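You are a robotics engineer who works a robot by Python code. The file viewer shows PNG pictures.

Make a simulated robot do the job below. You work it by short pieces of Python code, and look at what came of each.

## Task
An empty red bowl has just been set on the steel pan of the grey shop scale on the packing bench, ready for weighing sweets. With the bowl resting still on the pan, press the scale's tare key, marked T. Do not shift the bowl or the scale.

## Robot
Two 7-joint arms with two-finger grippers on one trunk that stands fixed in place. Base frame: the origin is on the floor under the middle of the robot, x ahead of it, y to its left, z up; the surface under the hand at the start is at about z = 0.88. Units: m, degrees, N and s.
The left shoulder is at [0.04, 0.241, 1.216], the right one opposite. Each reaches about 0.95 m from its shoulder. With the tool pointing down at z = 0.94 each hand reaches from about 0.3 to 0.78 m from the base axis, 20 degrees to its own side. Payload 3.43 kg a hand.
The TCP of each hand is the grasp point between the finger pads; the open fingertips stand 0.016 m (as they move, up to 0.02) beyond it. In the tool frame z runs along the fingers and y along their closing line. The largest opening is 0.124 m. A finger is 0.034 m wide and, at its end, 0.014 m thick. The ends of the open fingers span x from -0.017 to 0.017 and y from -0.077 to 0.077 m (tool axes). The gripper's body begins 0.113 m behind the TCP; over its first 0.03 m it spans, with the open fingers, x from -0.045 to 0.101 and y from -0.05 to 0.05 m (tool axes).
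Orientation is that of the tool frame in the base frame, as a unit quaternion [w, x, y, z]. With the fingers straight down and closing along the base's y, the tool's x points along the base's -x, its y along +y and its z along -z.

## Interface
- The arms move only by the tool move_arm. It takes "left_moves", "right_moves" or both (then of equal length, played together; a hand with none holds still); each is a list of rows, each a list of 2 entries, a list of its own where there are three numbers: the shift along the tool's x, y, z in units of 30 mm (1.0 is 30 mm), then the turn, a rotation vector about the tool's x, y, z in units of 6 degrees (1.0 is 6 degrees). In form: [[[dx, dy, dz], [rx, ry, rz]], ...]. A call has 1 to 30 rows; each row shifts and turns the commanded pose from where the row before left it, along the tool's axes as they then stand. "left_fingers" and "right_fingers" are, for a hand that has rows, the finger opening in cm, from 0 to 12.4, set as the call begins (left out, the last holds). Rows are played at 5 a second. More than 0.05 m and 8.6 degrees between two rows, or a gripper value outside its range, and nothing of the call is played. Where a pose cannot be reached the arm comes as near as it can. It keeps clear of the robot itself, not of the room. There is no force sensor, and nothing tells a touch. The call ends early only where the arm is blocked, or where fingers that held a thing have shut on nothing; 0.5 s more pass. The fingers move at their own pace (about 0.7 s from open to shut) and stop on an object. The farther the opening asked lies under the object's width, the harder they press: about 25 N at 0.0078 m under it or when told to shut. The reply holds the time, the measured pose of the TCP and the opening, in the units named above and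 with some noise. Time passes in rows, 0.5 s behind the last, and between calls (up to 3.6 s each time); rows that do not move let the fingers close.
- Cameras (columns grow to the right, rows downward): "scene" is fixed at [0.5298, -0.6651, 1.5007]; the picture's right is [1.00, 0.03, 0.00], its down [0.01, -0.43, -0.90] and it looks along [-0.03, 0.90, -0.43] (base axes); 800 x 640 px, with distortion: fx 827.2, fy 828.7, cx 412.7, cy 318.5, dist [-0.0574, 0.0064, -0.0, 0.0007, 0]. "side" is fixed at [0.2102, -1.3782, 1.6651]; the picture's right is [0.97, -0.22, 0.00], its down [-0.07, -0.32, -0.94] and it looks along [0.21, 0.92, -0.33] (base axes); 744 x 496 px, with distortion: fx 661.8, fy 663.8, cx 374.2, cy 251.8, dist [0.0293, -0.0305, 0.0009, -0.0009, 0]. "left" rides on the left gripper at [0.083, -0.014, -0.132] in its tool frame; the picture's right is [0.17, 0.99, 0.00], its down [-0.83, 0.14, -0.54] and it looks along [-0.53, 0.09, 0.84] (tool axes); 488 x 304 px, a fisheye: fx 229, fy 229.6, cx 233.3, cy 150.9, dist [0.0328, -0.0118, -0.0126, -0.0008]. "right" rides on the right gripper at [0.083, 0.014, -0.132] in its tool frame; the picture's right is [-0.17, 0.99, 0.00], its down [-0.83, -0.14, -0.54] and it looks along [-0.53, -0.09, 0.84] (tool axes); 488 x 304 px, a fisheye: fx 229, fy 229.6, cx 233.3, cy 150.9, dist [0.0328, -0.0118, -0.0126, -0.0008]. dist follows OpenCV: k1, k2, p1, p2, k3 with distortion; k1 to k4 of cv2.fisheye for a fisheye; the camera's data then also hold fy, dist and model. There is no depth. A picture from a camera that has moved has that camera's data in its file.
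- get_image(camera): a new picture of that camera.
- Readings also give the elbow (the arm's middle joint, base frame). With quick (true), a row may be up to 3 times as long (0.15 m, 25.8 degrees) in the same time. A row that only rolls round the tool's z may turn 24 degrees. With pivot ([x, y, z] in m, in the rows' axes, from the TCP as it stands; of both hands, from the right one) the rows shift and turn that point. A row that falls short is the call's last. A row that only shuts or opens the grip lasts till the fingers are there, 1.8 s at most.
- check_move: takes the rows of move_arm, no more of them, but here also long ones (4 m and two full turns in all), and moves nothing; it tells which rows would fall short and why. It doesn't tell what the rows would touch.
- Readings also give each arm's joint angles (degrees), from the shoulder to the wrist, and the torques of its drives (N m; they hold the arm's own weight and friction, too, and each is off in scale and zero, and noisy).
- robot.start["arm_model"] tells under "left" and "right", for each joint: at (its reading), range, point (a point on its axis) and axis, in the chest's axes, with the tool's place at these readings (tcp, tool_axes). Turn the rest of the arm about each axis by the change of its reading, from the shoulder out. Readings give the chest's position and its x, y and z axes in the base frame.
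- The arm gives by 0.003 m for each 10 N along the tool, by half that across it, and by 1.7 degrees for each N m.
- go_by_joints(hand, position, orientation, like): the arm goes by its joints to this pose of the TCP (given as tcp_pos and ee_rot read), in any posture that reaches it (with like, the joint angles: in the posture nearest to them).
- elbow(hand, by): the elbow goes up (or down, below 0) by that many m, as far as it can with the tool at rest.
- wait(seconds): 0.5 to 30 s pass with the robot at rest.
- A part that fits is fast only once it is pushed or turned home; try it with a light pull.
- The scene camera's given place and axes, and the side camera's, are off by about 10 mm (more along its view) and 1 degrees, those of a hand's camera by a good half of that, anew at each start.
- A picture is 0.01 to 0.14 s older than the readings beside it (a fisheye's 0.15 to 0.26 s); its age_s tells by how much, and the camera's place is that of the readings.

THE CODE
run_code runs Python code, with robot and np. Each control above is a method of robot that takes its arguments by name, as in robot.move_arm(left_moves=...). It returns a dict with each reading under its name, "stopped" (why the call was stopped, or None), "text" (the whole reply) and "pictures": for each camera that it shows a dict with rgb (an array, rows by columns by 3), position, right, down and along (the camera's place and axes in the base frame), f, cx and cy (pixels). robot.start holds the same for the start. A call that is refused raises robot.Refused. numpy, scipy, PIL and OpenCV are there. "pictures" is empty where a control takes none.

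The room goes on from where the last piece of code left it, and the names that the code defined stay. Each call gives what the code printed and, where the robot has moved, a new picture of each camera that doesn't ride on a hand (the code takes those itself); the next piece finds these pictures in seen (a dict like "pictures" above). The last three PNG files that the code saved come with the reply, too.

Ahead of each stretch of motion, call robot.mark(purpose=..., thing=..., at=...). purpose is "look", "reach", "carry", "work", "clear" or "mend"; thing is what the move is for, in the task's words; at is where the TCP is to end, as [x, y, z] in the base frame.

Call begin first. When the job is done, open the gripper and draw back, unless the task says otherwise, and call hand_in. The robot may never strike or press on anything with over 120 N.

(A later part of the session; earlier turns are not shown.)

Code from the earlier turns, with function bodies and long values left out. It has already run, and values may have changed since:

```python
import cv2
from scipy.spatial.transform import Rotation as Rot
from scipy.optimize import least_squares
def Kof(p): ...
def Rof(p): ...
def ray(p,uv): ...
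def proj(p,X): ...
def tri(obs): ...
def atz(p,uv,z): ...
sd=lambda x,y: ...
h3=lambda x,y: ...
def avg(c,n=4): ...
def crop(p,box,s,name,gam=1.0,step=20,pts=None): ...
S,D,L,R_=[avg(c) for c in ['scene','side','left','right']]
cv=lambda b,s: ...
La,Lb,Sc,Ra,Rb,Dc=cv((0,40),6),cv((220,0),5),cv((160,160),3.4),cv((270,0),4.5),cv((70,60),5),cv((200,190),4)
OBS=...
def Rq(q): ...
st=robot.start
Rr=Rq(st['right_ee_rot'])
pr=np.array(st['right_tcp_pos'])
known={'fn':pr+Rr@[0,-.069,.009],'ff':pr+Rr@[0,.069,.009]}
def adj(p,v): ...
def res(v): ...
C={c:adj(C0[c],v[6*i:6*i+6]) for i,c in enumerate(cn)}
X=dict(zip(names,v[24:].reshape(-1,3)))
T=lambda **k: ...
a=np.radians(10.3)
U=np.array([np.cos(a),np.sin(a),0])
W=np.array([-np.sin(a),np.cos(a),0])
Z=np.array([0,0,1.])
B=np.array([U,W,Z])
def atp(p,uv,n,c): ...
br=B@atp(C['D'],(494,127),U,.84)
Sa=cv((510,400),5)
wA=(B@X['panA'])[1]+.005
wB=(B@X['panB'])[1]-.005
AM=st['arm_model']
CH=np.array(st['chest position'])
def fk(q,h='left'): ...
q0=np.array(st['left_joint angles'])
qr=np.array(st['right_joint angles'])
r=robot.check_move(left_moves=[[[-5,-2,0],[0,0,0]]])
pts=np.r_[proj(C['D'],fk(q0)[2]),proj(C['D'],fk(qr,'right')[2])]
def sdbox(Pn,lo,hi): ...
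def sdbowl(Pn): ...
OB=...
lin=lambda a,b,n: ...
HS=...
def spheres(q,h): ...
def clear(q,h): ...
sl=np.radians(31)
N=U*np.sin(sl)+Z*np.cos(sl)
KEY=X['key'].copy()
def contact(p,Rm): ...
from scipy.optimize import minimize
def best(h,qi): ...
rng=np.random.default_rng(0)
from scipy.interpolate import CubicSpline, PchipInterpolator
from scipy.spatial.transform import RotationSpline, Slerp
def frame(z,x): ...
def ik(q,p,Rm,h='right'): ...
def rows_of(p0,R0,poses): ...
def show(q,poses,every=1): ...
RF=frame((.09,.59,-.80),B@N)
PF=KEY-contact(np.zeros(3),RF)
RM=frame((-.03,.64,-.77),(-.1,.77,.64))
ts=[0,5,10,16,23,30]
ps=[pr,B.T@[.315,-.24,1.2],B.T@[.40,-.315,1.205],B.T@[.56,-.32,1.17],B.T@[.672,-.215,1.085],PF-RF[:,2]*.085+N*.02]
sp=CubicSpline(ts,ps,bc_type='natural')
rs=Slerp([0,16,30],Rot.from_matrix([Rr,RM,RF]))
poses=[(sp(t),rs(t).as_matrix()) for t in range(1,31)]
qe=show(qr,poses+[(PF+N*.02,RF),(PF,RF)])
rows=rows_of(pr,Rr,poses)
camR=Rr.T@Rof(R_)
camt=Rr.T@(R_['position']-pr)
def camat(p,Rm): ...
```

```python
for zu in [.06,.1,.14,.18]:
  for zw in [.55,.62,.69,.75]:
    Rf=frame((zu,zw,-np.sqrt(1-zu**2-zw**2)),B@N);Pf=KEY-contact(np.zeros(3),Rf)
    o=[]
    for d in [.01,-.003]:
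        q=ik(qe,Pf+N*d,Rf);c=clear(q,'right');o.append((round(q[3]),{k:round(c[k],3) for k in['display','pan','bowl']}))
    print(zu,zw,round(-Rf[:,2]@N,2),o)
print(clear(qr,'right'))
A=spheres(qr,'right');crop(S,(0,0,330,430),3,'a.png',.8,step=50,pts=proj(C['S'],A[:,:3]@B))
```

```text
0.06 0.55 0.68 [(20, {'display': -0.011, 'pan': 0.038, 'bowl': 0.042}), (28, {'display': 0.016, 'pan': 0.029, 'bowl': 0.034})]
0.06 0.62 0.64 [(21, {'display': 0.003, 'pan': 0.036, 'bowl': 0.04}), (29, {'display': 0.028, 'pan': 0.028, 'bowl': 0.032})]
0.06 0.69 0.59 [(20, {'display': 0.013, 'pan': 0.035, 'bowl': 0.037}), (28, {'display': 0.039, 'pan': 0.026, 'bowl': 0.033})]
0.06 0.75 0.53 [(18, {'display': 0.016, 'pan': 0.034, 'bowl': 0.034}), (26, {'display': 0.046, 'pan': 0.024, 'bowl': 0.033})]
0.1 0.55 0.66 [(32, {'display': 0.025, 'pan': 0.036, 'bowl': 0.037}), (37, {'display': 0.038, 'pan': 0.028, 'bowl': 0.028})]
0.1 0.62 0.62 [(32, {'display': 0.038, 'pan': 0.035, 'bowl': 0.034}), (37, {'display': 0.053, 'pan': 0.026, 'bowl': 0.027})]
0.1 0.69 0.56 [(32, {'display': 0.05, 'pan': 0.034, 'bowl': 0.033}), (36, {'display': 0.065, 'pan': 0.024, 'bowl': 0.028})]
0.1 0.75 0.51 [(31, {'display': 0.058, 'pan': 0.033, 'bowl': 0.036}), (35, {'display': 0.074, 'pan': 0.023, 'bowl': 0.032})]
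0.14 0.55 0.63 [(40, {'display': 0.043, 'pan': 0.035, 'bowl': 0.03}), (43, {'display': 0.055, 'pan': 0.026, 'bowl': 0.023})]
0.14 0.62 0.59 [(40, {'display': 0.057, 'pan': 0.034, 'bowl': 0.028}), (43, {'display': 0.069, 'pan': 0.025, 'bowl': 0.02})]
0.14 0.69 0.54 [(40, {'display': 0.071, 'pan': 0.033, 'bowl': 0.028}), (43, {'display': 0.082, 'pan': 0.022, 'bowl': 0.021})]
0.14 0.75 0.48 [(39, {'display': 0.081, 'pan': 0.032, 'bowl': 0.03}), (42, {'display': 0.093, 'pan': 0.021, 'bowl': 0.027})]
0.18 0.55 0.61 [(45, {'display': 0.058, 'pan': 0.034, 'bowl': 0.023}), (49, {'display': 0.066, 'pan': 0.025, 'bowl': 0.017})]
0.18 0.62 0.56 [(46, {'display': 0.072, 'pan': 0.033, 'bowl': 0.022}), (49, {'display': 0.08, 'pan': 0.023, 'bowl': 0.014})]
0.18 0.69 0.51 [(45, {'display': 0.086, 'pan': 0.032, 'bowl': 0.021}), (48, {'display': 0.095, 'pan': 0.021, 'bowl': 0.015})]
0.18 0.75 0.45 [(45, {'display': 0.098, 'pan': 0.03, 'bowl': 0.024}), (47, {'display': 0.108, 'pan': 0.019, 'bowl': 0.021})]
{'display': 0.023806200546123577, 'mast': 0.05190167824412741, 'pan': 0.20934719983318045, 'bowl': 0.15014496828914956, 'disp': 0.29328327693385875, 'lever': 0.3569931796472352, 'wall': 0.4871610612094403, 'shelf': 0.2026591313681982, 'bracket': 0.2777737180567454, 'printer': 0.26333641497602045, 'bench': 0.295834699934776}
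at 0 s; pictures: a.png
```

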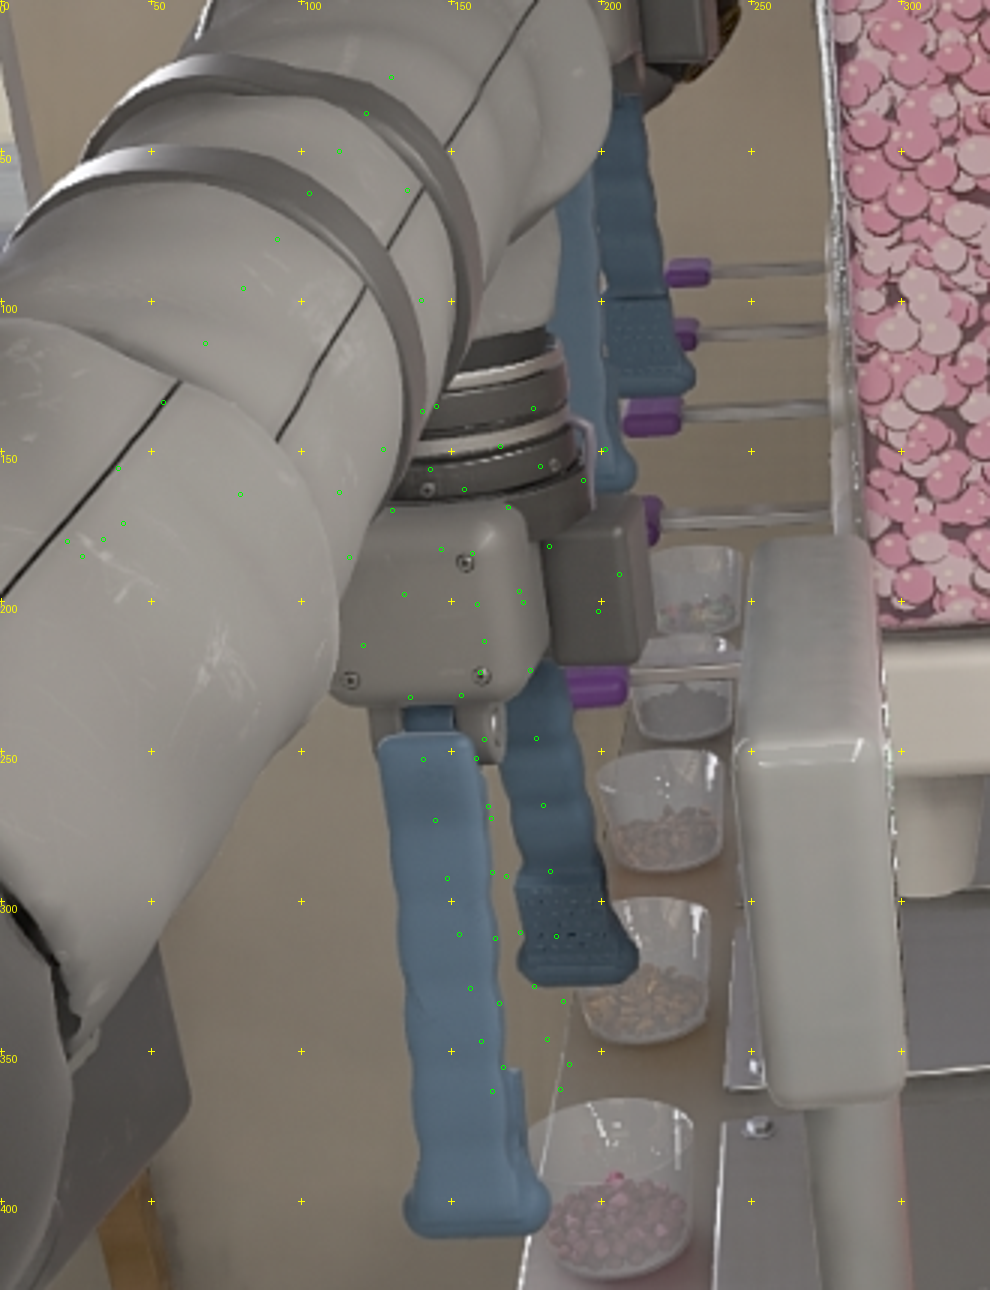

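```python
RF=frame((.095,.67,-.736),B@N);PF=KEY-contact(np.zeros(3),RF)
RM=frame((-.03,.75,-.66),(.62,.52,.58))
ts=[0,4,8,16,24,28]
ps=[pr,B.T@[.30,-.225,1.208],B.T@[.37,-.305,1.215],B.T@[.565,-.325,1.195],B.T@[.675,-.205,1.09],PF-RF[:,2]*.09+N*.012]
sp=CubicSpline(ts,ps,bc_type='natural')
s1=Slerp([0,1],Rot.from_matrix([Rr,RM]));s2=Slerp([0,1],Rot.from_matrix([RM,RF]))
ease=PchipInterpolator([0,4,8,14,16],[0,.10,.42,.90,1])
poses=[(sp(t),s1(float(np.clip(ease(t),0,1))).as_matrix()) for t in np.linspace(0,16,23)[1:]]
poses2=[(sp(t),s2((t-16)/12).as_matrix()) for t in range(17,29)]
qe=show(qr,poses+poses2+[(PF+N*.01,RF),(PF,RF)])
rows=rows_of(pr,Rr,poses);print(np.linalg.norm(np.array(rows),axis=2).max(0)*[.03,6])
print(robot.check_move(right_moves=rows_of(pr,Rr,poses+poses2[2::3]+[(PF+N*.01,RF),(PF-N*.005,RF)]))['text'])
for pp in [poses[-1],poses2[-1]]:
    c=camat(*pp);print(B@c['position'],proj(c,[B.T@[.41,-.2,1.28],B.T@[.41,-.2,1.22],B.T@[.41,-.05,1.28],KEY]).round(0).tolist())
```

```text
0 [ 0.301 -0.164  1.197] [ 115.   36.  -75.  123. -101.  127. -136.] el [ 0.24  -0.482  1.357] {'display': 0.027, 'mast': 0.057}
1 [ 0.298 -0.177  1.2  ] [ 115.   38.  -75.  123. -100.  128. -137.] el [ 0.23  -0.493  1.355] {'display': 0.03}
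2 [ 0.296 -0.19   1.202] [ 116.   40.  -76.  123. -100.  129. -137.] el [ 0.219 -0.504  1.352] {'display': 0.031}
3 [ 0.295 -0.203  1.205] [ 116.   43.  -76.  123. -100.  130. -138.] el [ 0.209 -0.514  1.348] {'display': 0.03}
4 [ 0.298 -0.218  1.207] [ 116.   45.  -77.  121. -100.  131. -139.] el [ 0.199 -0.524  1.345] {'display': 0.026}
5 [ 0.303 -0.233  1.209] [ 116.   47.  -78.  119. -100.  133. -140.] el [ 0.189 -0.532  1.341] {'display': 0.028}
6 [ 0.312 -0.248  1.211] [ 116.   49.  -80.  116. -100.  134. -140.] el [ 0.181 -0.539  1.336] {'display': 0.021}
7 [ 0.324 -0.264  1.212] [ 115.   50.  -81.  112. -101.  136. -139.] el [ 0.176 -0.545  1.33 ] {'display': 0.026}
8 [ 0.338 -0.279  1.213] [ 114.   52.  -83.  108. -101.  137. -137.] el [ 0.172 -0.549  1.324] {'display': 0.042}
9 [ 0.353 -0.293  1.214] [ 114.   52.  -84.  103. -101.  139. -135.] el [ 0.172 -0.552  1.318] {'display': 0.059}
10 [ 0.37  -0.305  1.215] [ 113.   52.  -85.   97. -101.  140. -133.] el [ 0.173 -0.552  1.314] {}
11 [ 0.388 -0.316  1.216] [ 112.   52.  -86.   92. -101.  140. -130.] el [ 0.178 -0.551  1.31 ] {}
12 [ 0.406 -0.324  1.216] [ 110.   51.  -86.   87. -100.  141. -127.] el [ 0.183 -0.549  1.306] {}
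13 [ 0.424 -0.331  1.216] [ 109.   50.  -86.   82.  -99.  140. -122.] el [ 0.19  -0.546  1.301] {}
14 [ 0.443 -0.336  1.216] [ 107.   49.  -85.   77.  -98.  140. -117.] el [ 0.198 -0.542  1.296] {}
15 [ 0.461 -0.339  1.215] [ 105.   48.  -83.   72.  -97.  139. -111.] el [ 0.206 -0.538  1.29 ] {}
16 [ 0.48  -0.34   1.214] [ 103.   47.  -82.   69.  -96.  137. -105.] el [ 0.214 -0.534  1.284] {}
17 [ 0.498 -0.34   1.212] [102.  45. -80.  65. -94. 135. -99.] el [ 0.222 -0.529  1.278] {}
18 [ 0.516 -0.338  1.209] [100.  44. -79.  62. -93. 132. -93.] el [ 0.23  -0.523  1.272] {}
19 [ 0.533 -0.335  1.205] [ 99.  42. -77.  59. -92. 130. -88.] el [ 0.238 -0.517  1.267] {}
20 [ 0.549 -0.331  1.201] [ 97.  41. -76.  57. -92. 127. -83.] el [ 0.246 -0.511  1.262] {}
21 [ 0.565 -0.325  1.195] [ 96.  39. -75.  55. -91. 125. -78.] el [ 0.254 -0.504  1.256] {}
22 [ 0.585 -0.315  1.185] [ 96.  36. -76.  51. -92. 123. -79.] el [ 0.268 -0.489  1.256] {}
23 [ 0.603 -0.303  1.174] [ 95.  33. -76.  47. -92. 122. -78.] el [ 0.282 -0.474  1.254] {}
24 [ 0.619 -0.29   1.161] [ 94.  30. -76.  45. -92. 120. -78.] el [ 0.293 -0.459  1.25 ] {}
25 [ 0.633 -0.275  1.147] [ 93.  27. -75.  43. -93. 117. -77.] el [ 0.303 -0.445  1.244] {}
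26 [ 0.646 -0.259  1.132] [ 92.  25. -75.  41. -93. 115. -75.] el [ 0.312 -0.432  1.238] {}
27 [ 0.657 -0.241  1.118] [ 91.  23. -75.  40. -93. 112. -73.] el [ 0.319 -0.42   1.232] {}
28 [ 0.667 -0.223  1.103] [ 90.  21. -74.  39. -93. 109. -71.] el [ 0.326 -0.408  1.225] {}
29 [ 0.675 -0.205  1.09 ] [ 89.  19. -74.  39. -94. 106. -68.] el [ 0.331 -0.396  1.218] {}
30 [ 0.682 -0.186  1.078] [ 88.  17. -73.  39. -94. 103. -66.] el [ 0.336 -0.385  1.212] {'bowl': 0.059}
31 [ 0.688 -0.168  1.066] [ 87.  15. -73.  39. -94. 100. -63.] el [ 0.34  -0.374  1.206] {'bowl': 0.056}
32 [ 0.694 -0.149  1.055] [ 86.  13. -73.  38. -95.  98. -61.] el [ 0.344 -0.363  1.201] {'bowl': 0.054}
33 [ 0.699 -0.13   1.045] [ 85.  11. -73.  38. -95.  95. -58.] el [ 0.348 -0.35   1.196] {'pan': 0.059, 'bowl': 0.052}
34 [ 0.707 -0.07   0.977] [ 80.   3. -72.  31. -95.  88. -58.] el [ 0.356 -0.3    1.164] {'display': 0.043, 'pan': 0.035, 'bowl': 0.034, 'wall': 0.055}
35 [ 0.702 -0.07   0.968] [ 79.   5. -72.  35. -96.  87. -56.] el [ 0.353 -0.31   1.156] {'display': 0.055, 'pan': 0.028, 'bowl': 0.029}
[0.021  8.6609]
every row is in reach
[ 0.6325 -0.3845  1.3238] [[46.0, 144.0], [91.0, 147.0], [48.0, 68.0], [284.0, 17.0]]
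[ 0.7559 -0.1855  1.1801] [[36.0, 368.0], [54.0, 376.0], [-27.0, 277.0], [237.0, 117.0]]
at 0 s; pictures: scene, side
```

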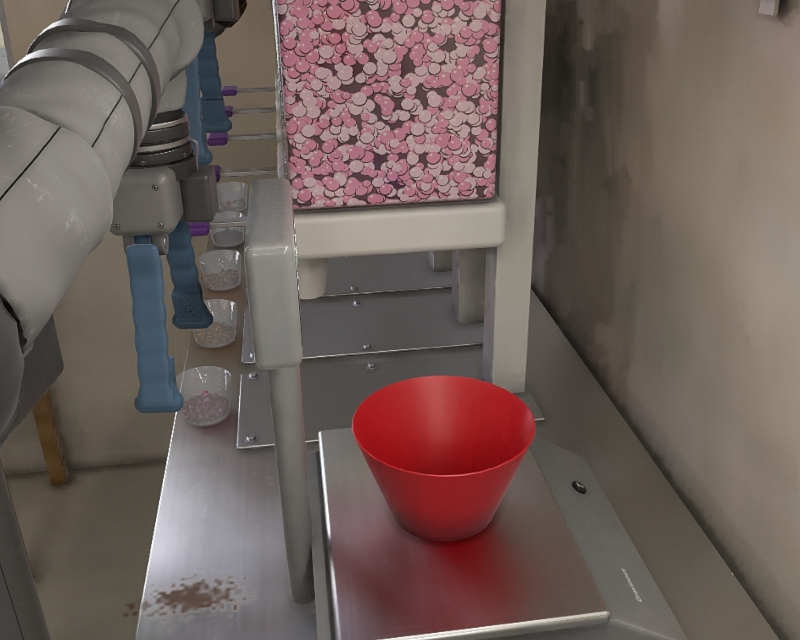

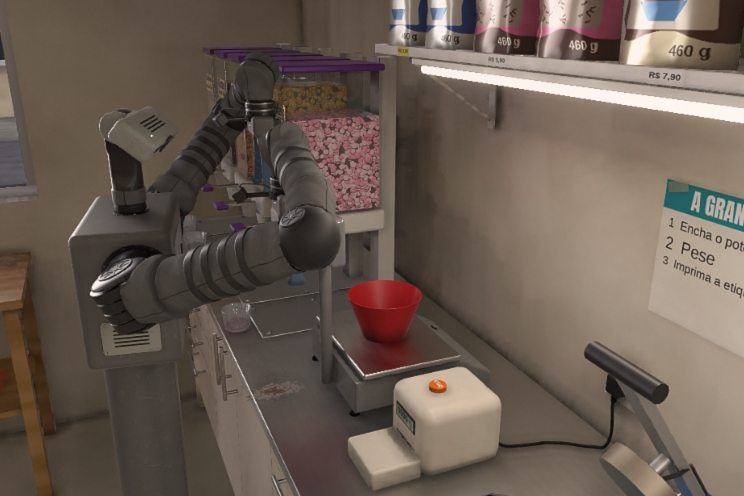

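```python
ps[1]=B.T@[.297,-.228,1.212];ps[2]=B.T@[.365,-.308,1.22]
sp=CubicSpline(ts,ps,bc_type='natural')
poses=[(sp(t),s1(float(np.clip(ease(t),0,1))).as_matrix()) for t in np.linspace(0,16,25)[1:]]
cmd=[pr,Rr];LOG=[]
def go(poses,**k):
    r=robot.move_arm(right_moves=rows_of(*cmd,poses),**k);cmd[:]=poses[-1];LOG.append(r)
    p=np.array(r['right_tcp_pos']);Rm=Rq(r['right_ee_rot']);q=np.array(r['right_joint angles'])
    print('stopped',r['stopped'],'t',r['t'],'tcp',B@p,'err',B@(p-cmd[0]),'rot',np.degrees(Rot.from_matrix(cmd[1].T@Rm).as_rotvec()).round(2),'w',r['right_width'])
    print('q',q,'el',B@r['right_elbow'],'tau',r['right_joint torques'],{k:round(v,3) for k,v in clear(q,'right').items() if v<.08})
    return r
robot.mark(purpose='reach',thing="the scale's tare key, marked T",at=(PF+N*.01).tolist())
r=go(poses,right_fingers=0)
V1={c:avg(n) for c,n in dict(S='scene',D='side',L='left',R='right').items()}
crop(V1['R'],(0,0,488,304),3,'a.png',.7)
crop(V1['R'],(0,40,140,180),8,'b.png',.7)
crop(V1['L'],(0,40,220,220),6,'c.png',.7)
```

```text
stopped None t 5.5 tcp [ 0.5647 -0.3246  1.1944] err [-0.0003  0.0004 -0.0006] rot [0.17 0.04 0.19] w 0.0
q [ 96.7  39.5 -76.1  54.8 -90.1 124.4 -78.4] el [ 0.2569 -0.5044  1.2567] tau [23.86, 0.69, 5.35, 1.01, 0.95, 0.02, 0.01] {}
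at 5 s; pictures: scene, side, a.png, b.png, c.png
```

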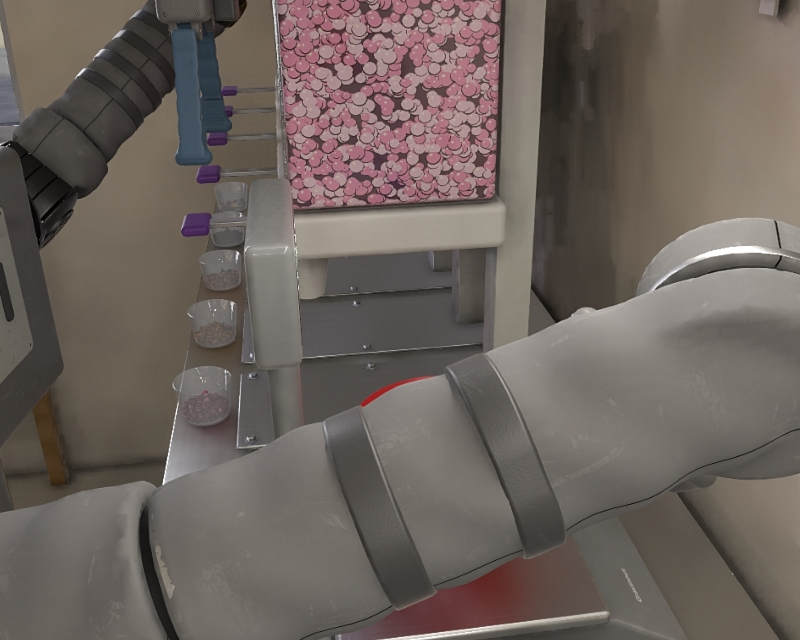

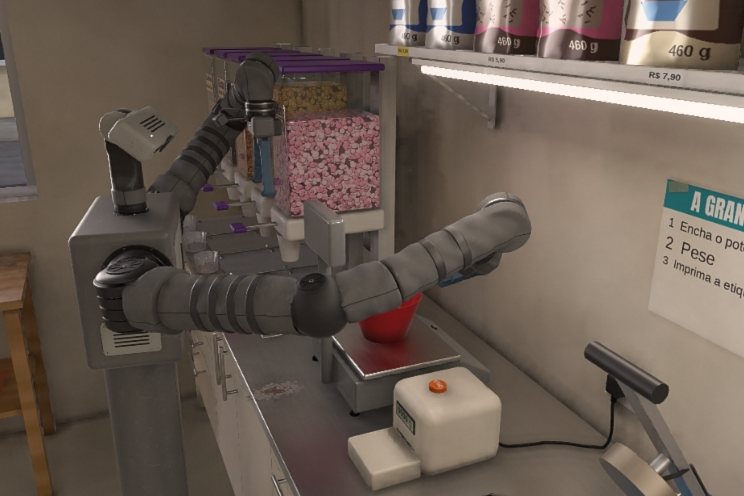

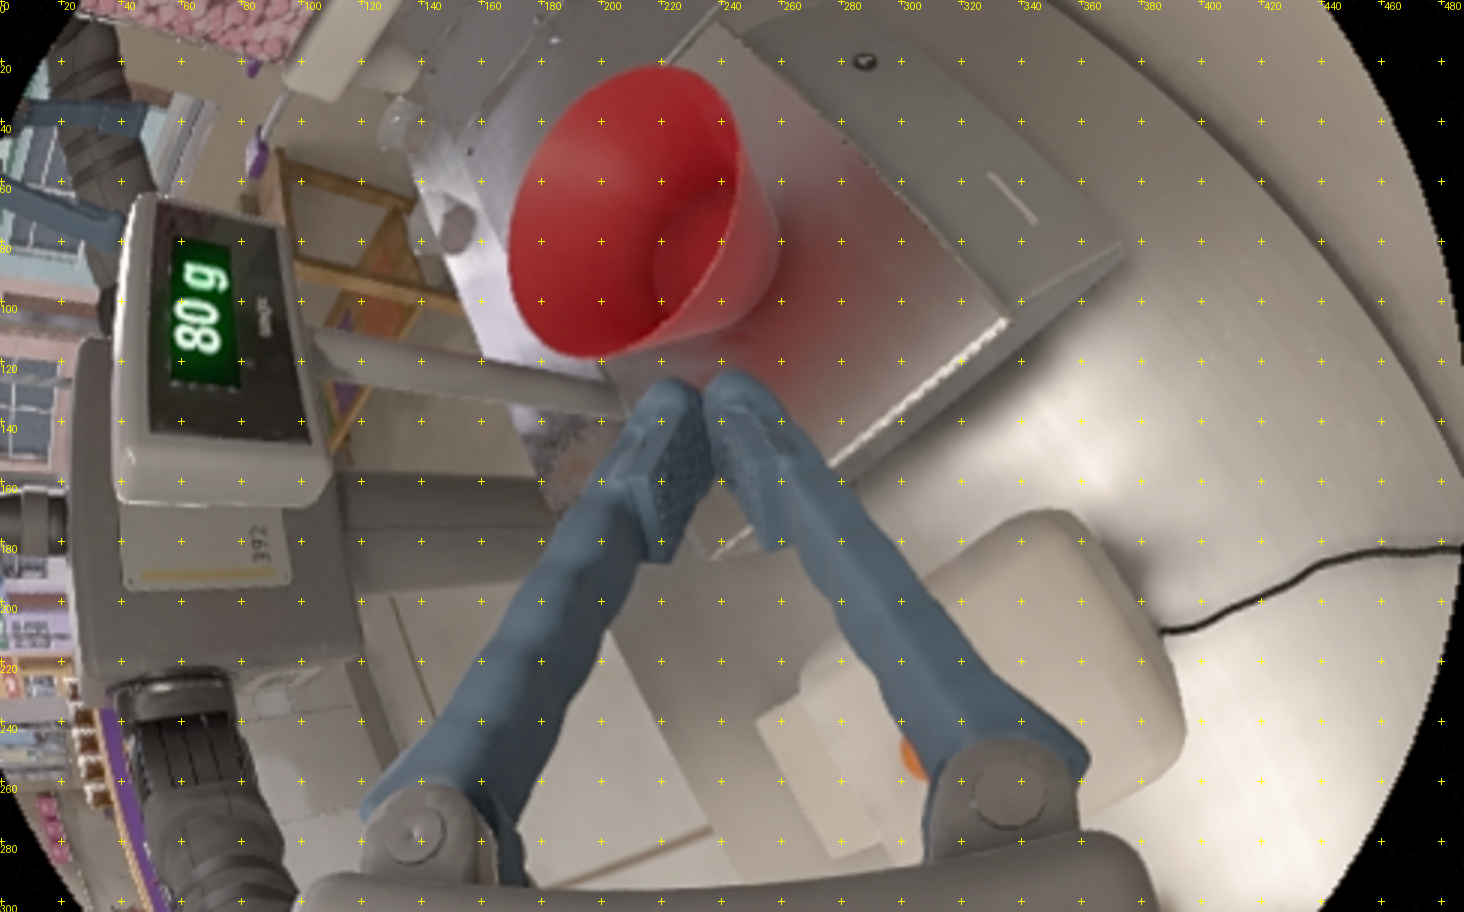

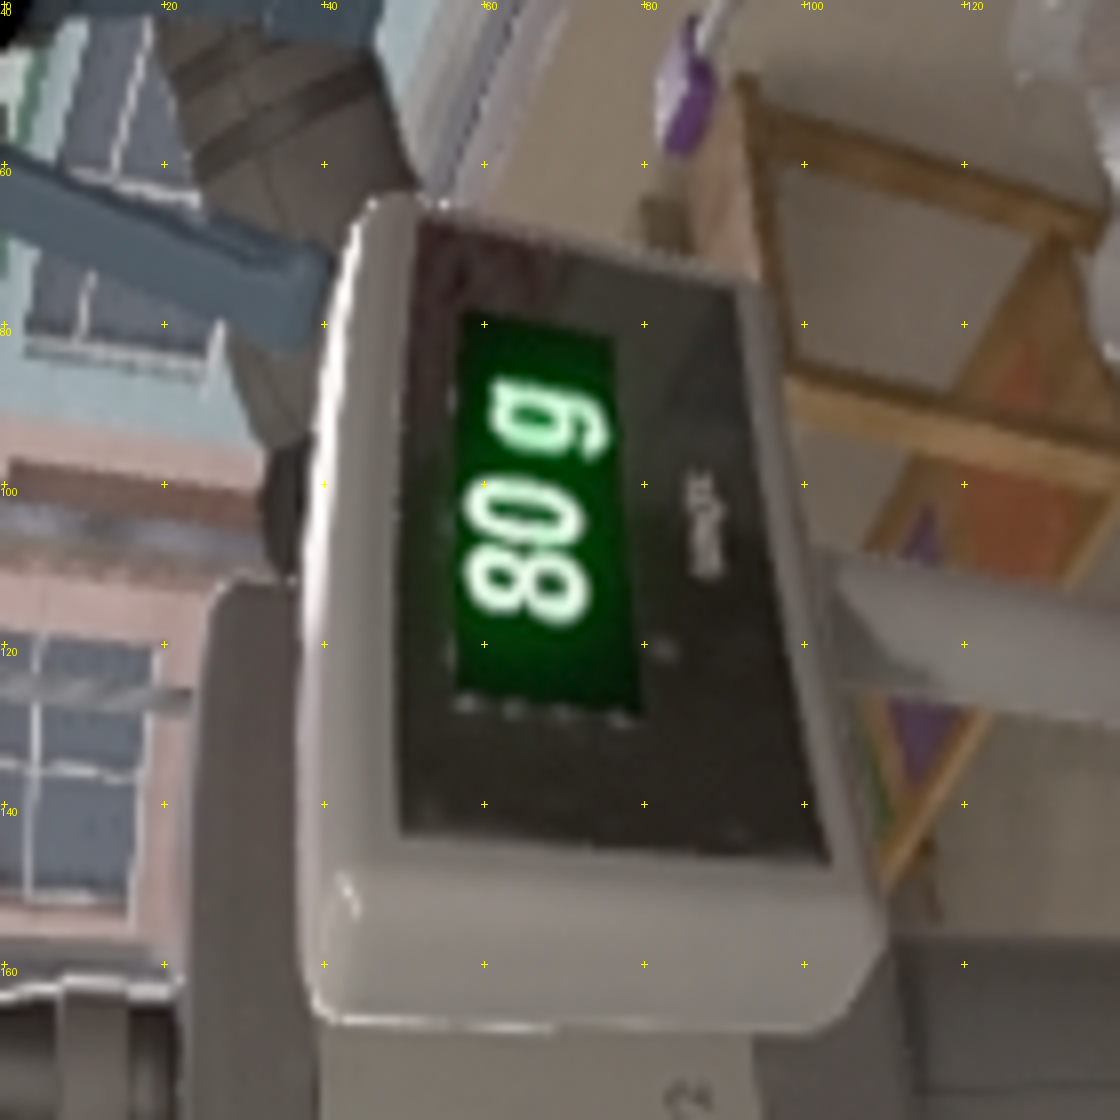

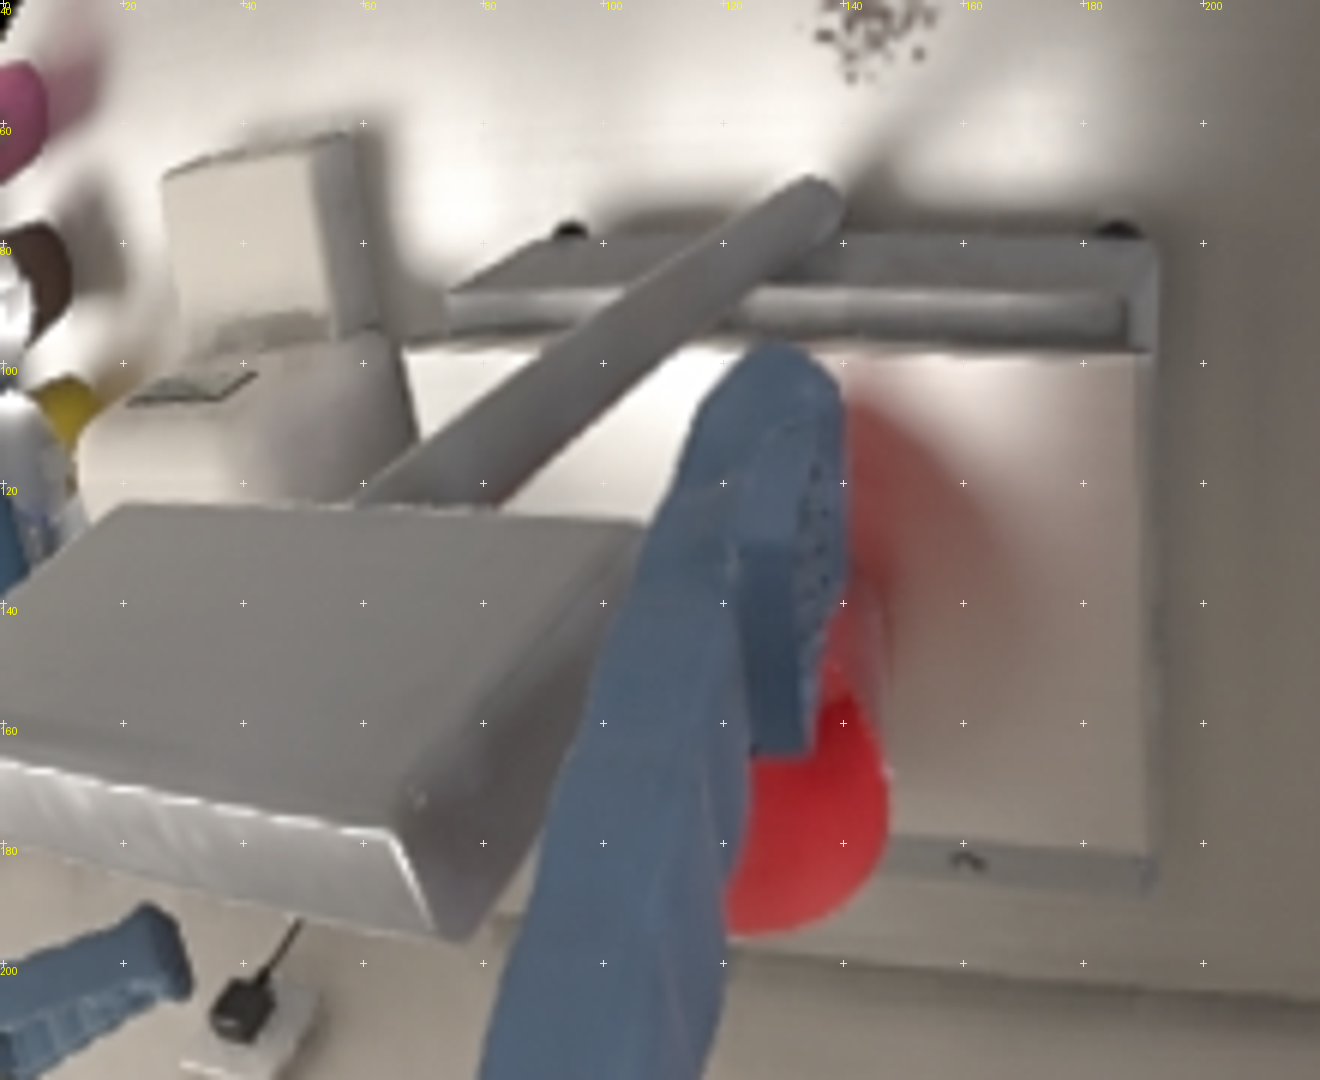

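```python
poses2=[(sp(t),s2((t-16)/12).as_matrix()) for t in range(17,29)]
r=go(poses2)
V2={c:avg(n) for c,n in dict(S='scene',D='side',L='left',R='right').items()}
crop(V2['R'],(0,0,488,304),3,'a.png',.7)
crop(V2['R'],(190,85,290,195),10,'b.png',.7,step=10)
crop(V1['R'],(220,0,390,200),6,'c.png',.7)
```

```text
stopped None t 8.3 tcp [ 0.6988 -0.1299  1.0456] err [-0.0005 -0.0001  0.0011] rot [-0.12 -0.11 -0.3 ] w 0.0
q [ 86.   11.4 -74.5  38.3 -93.3  94.5 -58.2] el [ 0.3486 -0.3531  1.1975] tau [26.6, 2.0, 4.13, 2.18, 0.86, -0.29, 0.02] {'pan': 0.058, 'bowl': 0.051, 'wall': 0.064}
at 8 s; pictures: scene, side, a.png, b.png, c.png
```

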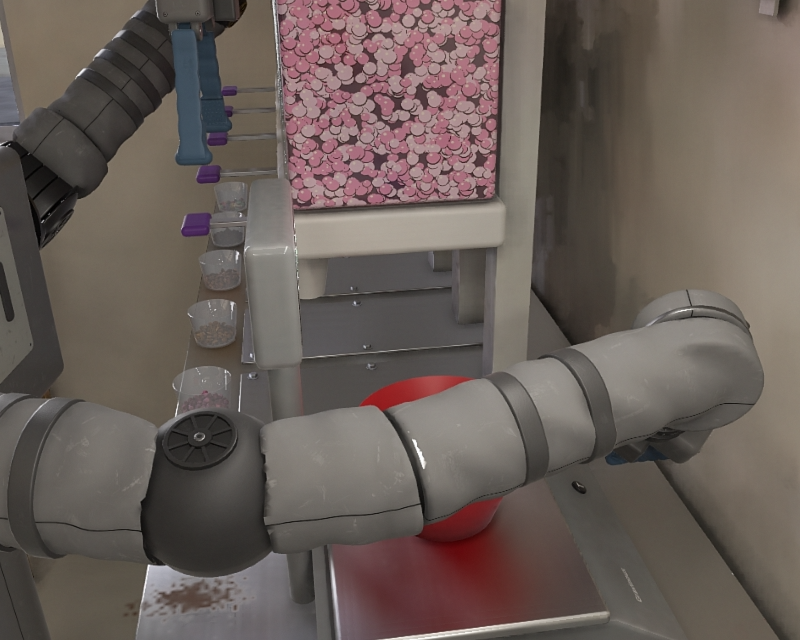

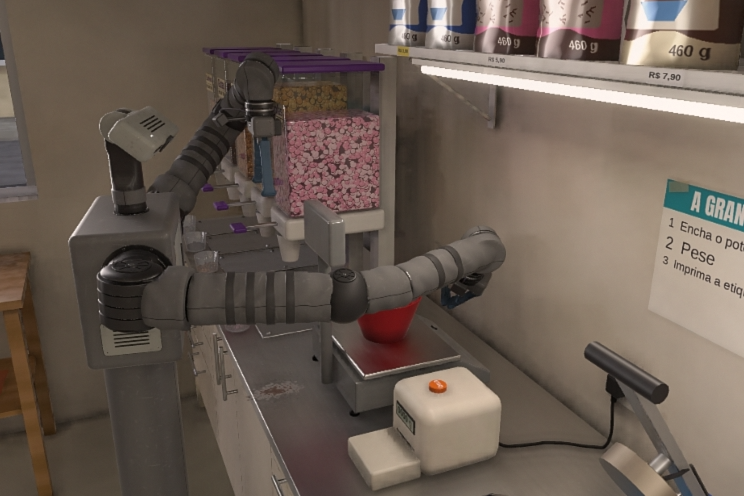

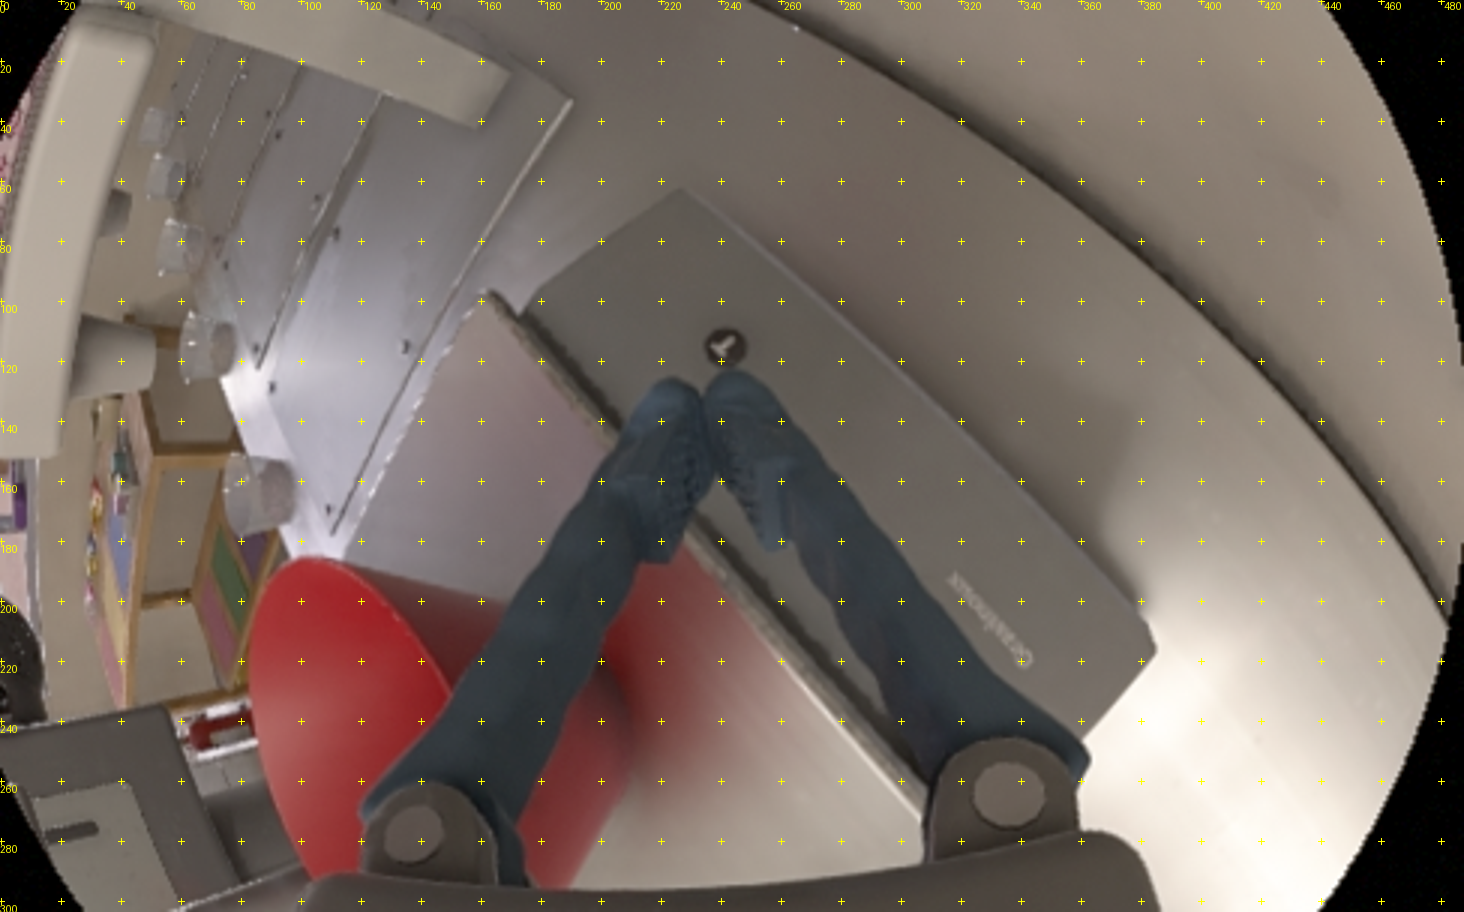

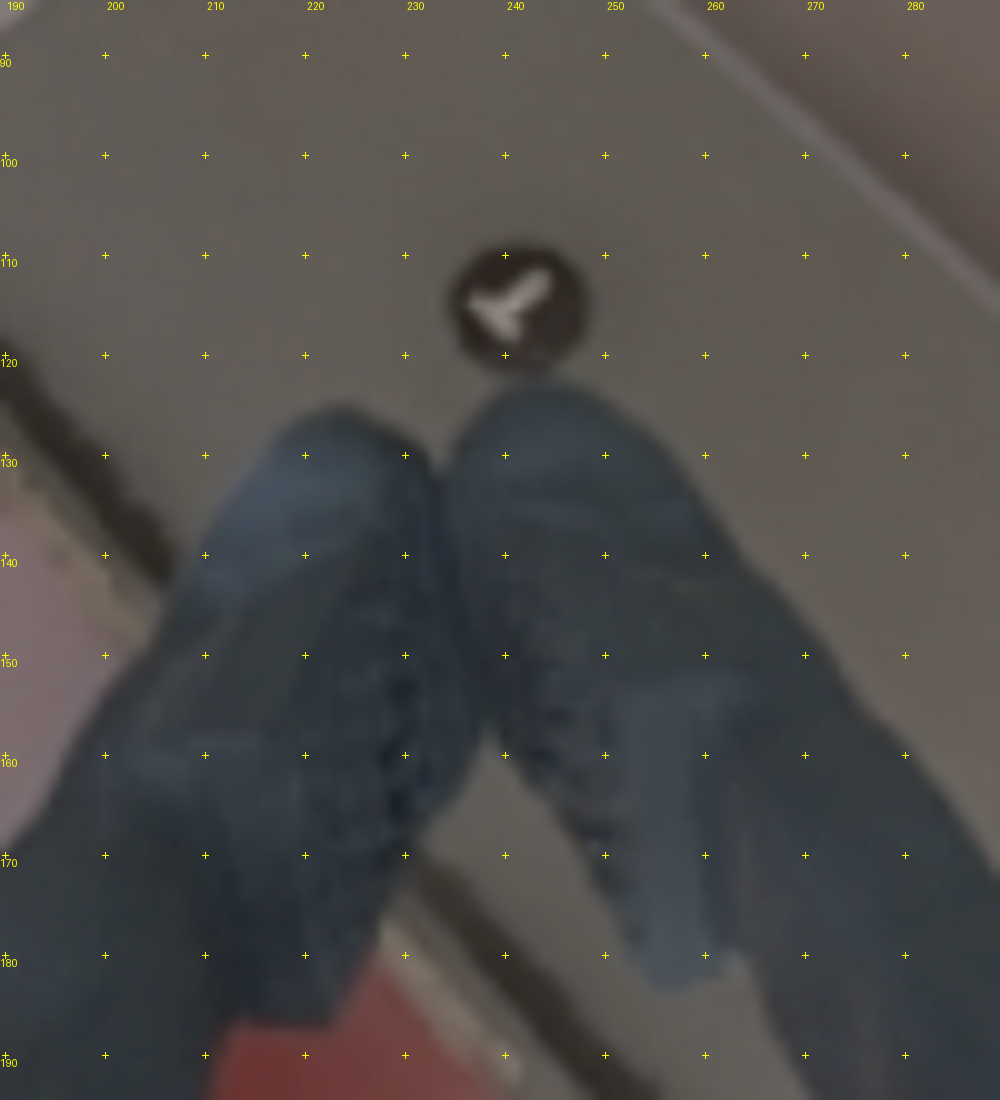

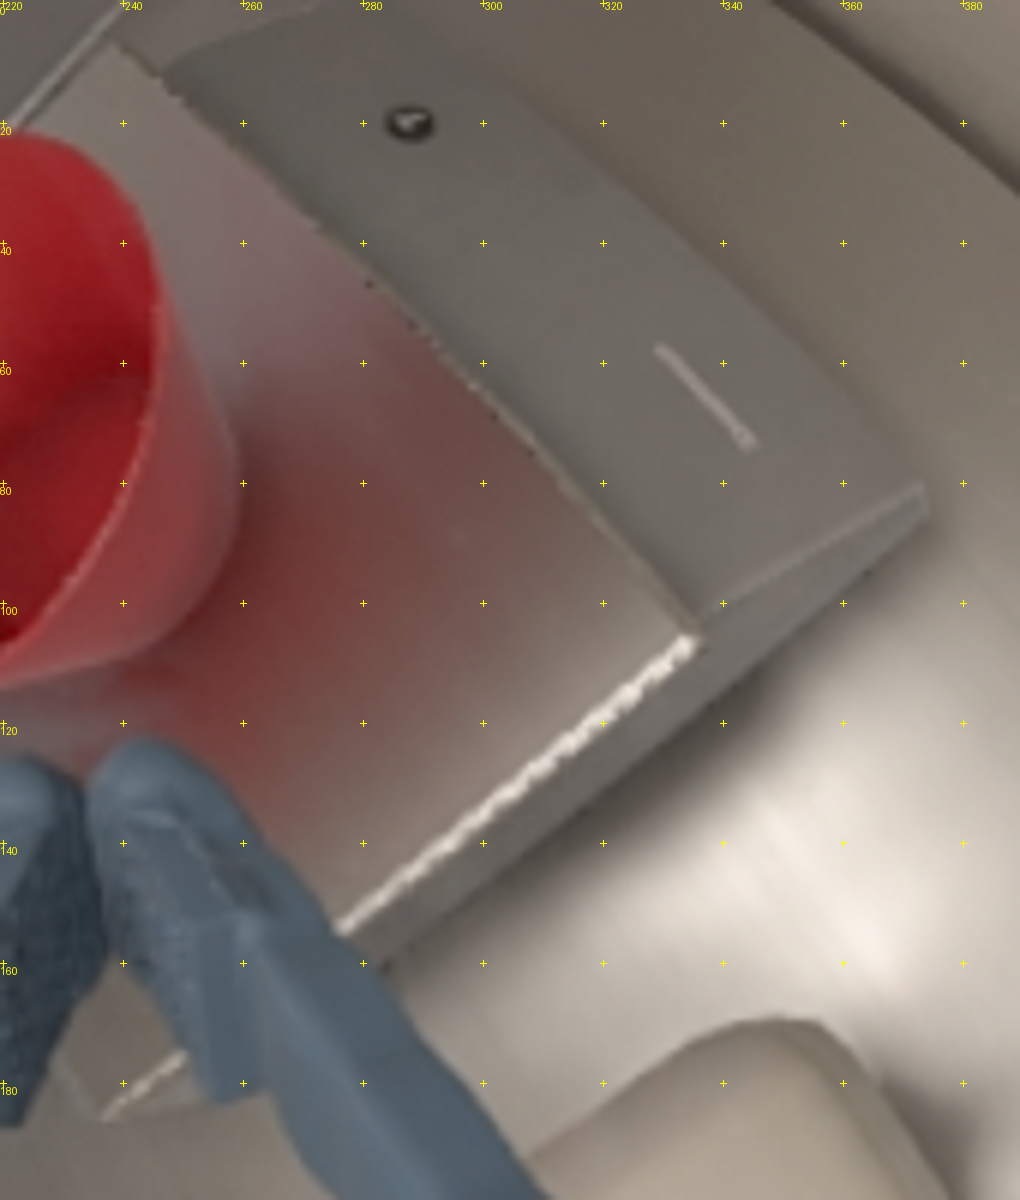

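```python
R1c=cv((220,0),6)
O=dict((k,dict(v)) for k,v in OBS.items())
def add(n,**k): O.setdefault(n,{}).update(k)
add('key',R1=R1c(410,121),R2=(241.5,114.7),S=(579.4,486.0))
add('panD',R1=R1c(115,45),R2=h3(488,293),L=La(1150,853));add('panC',R1=R1c(697,637));add('panB',R1=R1c(100,1117))
add('lowN',R1=R1c(922,484),R2=h3(1157,650),D=Dc(1157,725));add('lowF',R2=h3(680,188),S=Sa(370,287),L=La(1152,893))
add('G',R1=R1c(750,445),R2=h3(1028,664),S=Sa(650,1008));add('Gx',R1=R1c(658,347),R2=h3(950,575),S=Sa(560,843))
for n,uv in dict(p1d=(571,101),p1c=(333,535),b1=(328,510),b2=(272,387),b3=(405,347),b4=(336,233),b5=(317,202),b6=(278,134),p2c=(258,369)).items(): add(n,R2=h3(*uv))
add('post',R2=h3(512,72),S=Sc(1240,788),R=Ra(545,810))
CC=dict(S=S,D=D,L=L,R=R_,R1=V1['R'],R2=V2['R'])
toolcam=camat(np.zeros(3),np.eye(3))
tipobs=[((.010,-.007,.0125),(223.3,135)),((.010,.007,.0125),(243.8,132.3)),((.010,-.069,.009),(148.7,146.5)),((.010,.069,.009),(324.7,122.3))]
print([proj(toolcam,t)[0] for t,_ in tipobs])
def adjl(p,v): M=Rof(p);return adj(p,np.r_[M@v[:3],M@v[3:]])
def BA(O,CC):
    names=list(O);cn=list(CC);ex=[c for c in cn if c[0]=='R'];n0=24+6*len(ex)
    X0=np.array([tri([(CC[c],uv) for c,uv in O[n].items()])[0] for n in names])
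    def unpack(v):
        C={c:adjl(CC[c],v[6*'SDLR'.index(c[0]):][:6]) for c in cn}
        for i,c in enumerate(ex): C[c]=adj(C[c],v[24+6*i:30+6*i])
        return C,dict(zip(names,v[n0:].reshape(-1,3)))
    def res(v):
        C,X=unpack(v);r=[]
        for n in names:
            for c,uv in O[n].items(): r+=list((proj(C[c],X[n])[0]-uv)/(.35 if n=='key' else .7 if n[0]!='f' else 1.3))
        for i,c in enumerate('SDLR'):
            k=1 if c in 'SD' else .55
            r+=list(v[6*i:6*i+3]/(np.array([.007,.007,.012])*k))+list(v[6*i+3:6*i+6]/(np.radians(.7)*k))
        for i in range(len(ex)): r+=list(v[24+6*i:27+6*i]/.0006)+list(v[27+6*i:30+6*i]/np.radians(.12))
        for n in known: r+=list((X[n]-known[n])/.0015)
        tc=adjl(toolcam,v[18:24])
        for t,uv in tipobs: r+=list((proj(tc,t)[0]-uv)/1.5)
        r+=[(X[k][2]-X['panB'][2])/.001 for k in['panA','panC','panD']]
        r+=[(X[b][2]-X['b1'][2])/.001 for b in ['b2','b3','b4','b5','b6']]+[(X[b][2]-X['p1c'][2])/.001 for b in ['p1d','p2c']]
        return np.array(r)
    sol=least_squares(res,np.r_[np.zeros(n0),X0.ravel()],loss='soft_l1',x_scale=.01);v=sol.x;C,X=unpack(v)
    print(sol.cost,len(sol.fun))
    for i,c in enumerate('SDLR'): print(c,v[6*i:6*i+3],np.degrees(v[6*i+3:6*i+6]))
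    sg=np.sqrt(np.diag(np.linalg.inv(sol.jac.T@sol.jac)))[n0:].reshape(-1,3)
    for n,s_ in zip(names,sg): print(n,B@X[n],s_,{c:np.round(proj(C[c],X[n])[0]-uv,1).tolist() for c,uv in O[n].items()})
    print([proj(adjl(toolcam,v[18:24]),t)[0]-uv for t,uv in tipobs])
    return C,X,v
C,X,vv=BA(O,CC)
# bowl rim fit
rimobs=[('S',(352.5,426)),('S',(535,426)),('S',(444,375.5)),('S',(446,475.5)),('D',Dc(590,415)),('D',Dc(889,415)),('D',Dc(740,359)),('D',Dc(740,475)),('R1',h3(660,66)),('R1',h3(509,250)),('R1',h3(590,358)),('R1',h3(743,180)),('R2',h3(310,557)),('R2',h3(249,680)),('R2',h3(420,640))]
def rr(x):
    th=np.linspace(0,2*np.pi,1500);Pn=np.c_[x[0]+x[3]*np.cos(th),x[1]+x[3]*np.sin(th),np.full(1500,x[2])]@B
    return [np.hypot(*((B@atz(C[c],uv,x[2]))[:2]-x[:2]))-x[3] for c,uv in rimobs]
s=least_squares(rr,[.527,-.134,1.09,.083]);print('rim',s.x,s.fun)
```

```text
[array([221.592 , 132.2686]), array([240.9995, 129.3341]), array([141.854 , 147.4362]), array([327.1785, 119.6939])]
24.226412823938077 230
S [ 0.0056  0.0075 -0.0118] [0.1082 0.2305 0.7167]
D [-0.0031 -0.0019 -0.0059] [-0.0825  0.1116 -0.2024]
L [0.0012 0.0068 0.0093] [-0.353   0.773   0.1885]
R [-0.0012 -0.0009 -0.0141] [-0.2134 -0.2045 -0.4121]
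p1c [0.3123 0.1653 0.8805] [0.0015 0.0026 0.0025] {'L': [0.5, -0.2], 'S': [0.2, 0.4], 'R': [-0.1, 0.0], 'D': [-0.0, 0.1], 'R2': [-0.1, -0.1]}
b1 [0.3303 0.1785 0.8849] [0.0016 0.0026 0.0024] {'L': [-0.0, 0.2], 'S': [0.0, 0.2], 'R': [0.8, -0.6], 'D': [0.3, 0.1], 'R2': [0.3, 0.1]}
b2 [0.3297 0.3495 0.885 ] [0.002  0.0037 0.0025] {'L': [0.1, -0.0], 'S': [0.2, 0.0], 'R': [0.2, -0.3], 'D': [0.1, 0.3], 'R2': [-0.1, 0.1]}
b3 [0.5097 0.1787 0.8849] [0.0018 0.0026 0.0024] {'L': [0.3, -0.2], 'R': [0.0, 0.4], 'R2': [0.1, 0.2]}
b4 [0.51   0.3497 0.8847] [0.002  0.0039 0.0025] {'S': [0.5, 0.0], 'R': [0.2, -0.1], 'D': [-0.2, -0.1], 'R2': [-0.2, 0.5]}
p1d [0.7288 0.1664 0.8801] [0.0018 0.0036 0.0026] {'S': [-0.4, -0.3], 'R': [-1.2, 0.7], 'R2': [0.1, -0.2]}
p2c [0.3116 0.4024 0.8803] [0.0023 0.0044 0.0026] {'S': [-0.0, -0.1], 'R': [-0.1, 0.1], 'R2': [-0.1, 0.1]}
b5 [0.5103 0.4139 0.885 ] [0.0021 0.0043 0.0025] {'S': [0.1, 0.2], 'R': [0.3, -0.1], 'D': [0.0, 0.2], 'R2': [-0.3, -0.0]}
b6 [0.5097 0.5887 0.8845] [0.0026 0.0057 0.0026] {'S': [-0.3, -0.4], 'R': [-0.3, 0.2], 'L': [-0.2, 0.4], 'R2': [-0.0, 0.2]}
panA [0.4192 0.0341 0.9795] [0.0011 0.0018 0.0018] {'L': [-0.4, -0.0], 'S': [0.2, -0.3], 'R': [-0.2, -0.5], 'D': [-0.1, -0.4]}
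panB [ 0.4165 -0.2823  0.9801] [0.0013 0.0014 0.0017] {'L': [0.3, 0.1], 'R': [-0.0, -0.5], 'D': [0.0, -0.3], 'R1': [0.5, 0.2]}
panC [ 0.6423 -0.2828  0.9804] [0.0013 0.0017 0.0019] {'S': [0.1, 0.4], 'D': [-0.1, -0.2], 'R1': [-0.4, -0.4]}
key [ 0.6952 -0.0658  0.9421] [0.0011 0.0013 0.0018] {'S': [0.0, -0.0], 'D': [0.0, -0.1], 'L': [0.2, 0.0], 'R1': [0.1, 0.0], 'R2': [-0.0, 0.1]}
footA [0.4037 0.006  0.8779] [0.0024 0.0028 0.0043] {'L': [-0.2, 0.5], 'R': [0.2, 0.0], 'D': [-0.5, 0.3]}
footB [ 0.4035 -0.2559  0.8772] [0.0023 0.0025 0.0034] {'L': [-0.1, 0.5], 'R': [0.0, 0.0], 'D': [-0.4, 0.2]}
orange [ 0.4964 -0.4443  1.0281] [0.002  0.0023 0.0025] {'R': [0.1, 0.9], 'D': [-0.4, 0.4]}
fn [ 0.2985 -0.2203  1.1834] [0.0012 0.0015 0.0017] {'S': [-0.0, -0.6], 'D': [0.4, -0.4]}
ff [ 0.3119 -0.0823  1.1845] [0.0011 0.0013 0.0014] {'S': [-0.3, -0.2], 'L': [-0.3, 0.2]}
panD [0.6449 0.0308 0.9799] [0.0016 0.002  0.0019] {'R1': [0.6, -0.4], 'R2': [-0.5, -0.1], 'L': [-0.4, -0.7]}
lowN [ 0.7281 -0.2742  0.9175] [0.0014 0.0015 0.0023] {'R1': [-0.2, -0.3], 'R2': [-0.1, 0.1], 'D': [0.5, 0.2]}
lowF [0.7316 0.0205 0.9165] [0.0016 0.0024 0.0025] {'R2': [0.5, -0.3], 'S': [-0.7, -0.1], 'L': [-0.4, 0.3]}
G [ 0.693  -0.2383  0.9408] [0.0012 0.0013 0.0019] {'R1': [-0.0, 0.0], 'R2': [0.2, -0.0], 'S': [-0.1, -0.1]}
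Gx [ 0.6938 -0.1938  0.9399] [0.0012 0.0013 0.002 ] {'R1': [-0.4, 0.0], 'R2': [-0.2, 0.0], 'S': [0.3, 0.1]}
post [0.7209 0.2358 0.8836] [0.0019 0.0041 0.003 ] {'R2': [0.0, -0.2], 'S': [-0.2, 0.1], 'R': [-0.0, 0.2]}
[array([ 1.6798, -1.001 ]), array([-0.9238, -0.8516]), array([1.919 , 0.8748]), array([-2.2027,  0.7976])]
rim [ 0.5311 -0.1262  1.0836  0.0847] [-0.0005 -0.0007 -0.0015  0.0006  0.0007  0.0004  0.0007 -0.0004 -0.0007
 -0.0005 -0.0004  0.0002  0.0001  0.0012  0.0008]
at 8 s; pictures: none, as the robot has not moved
```

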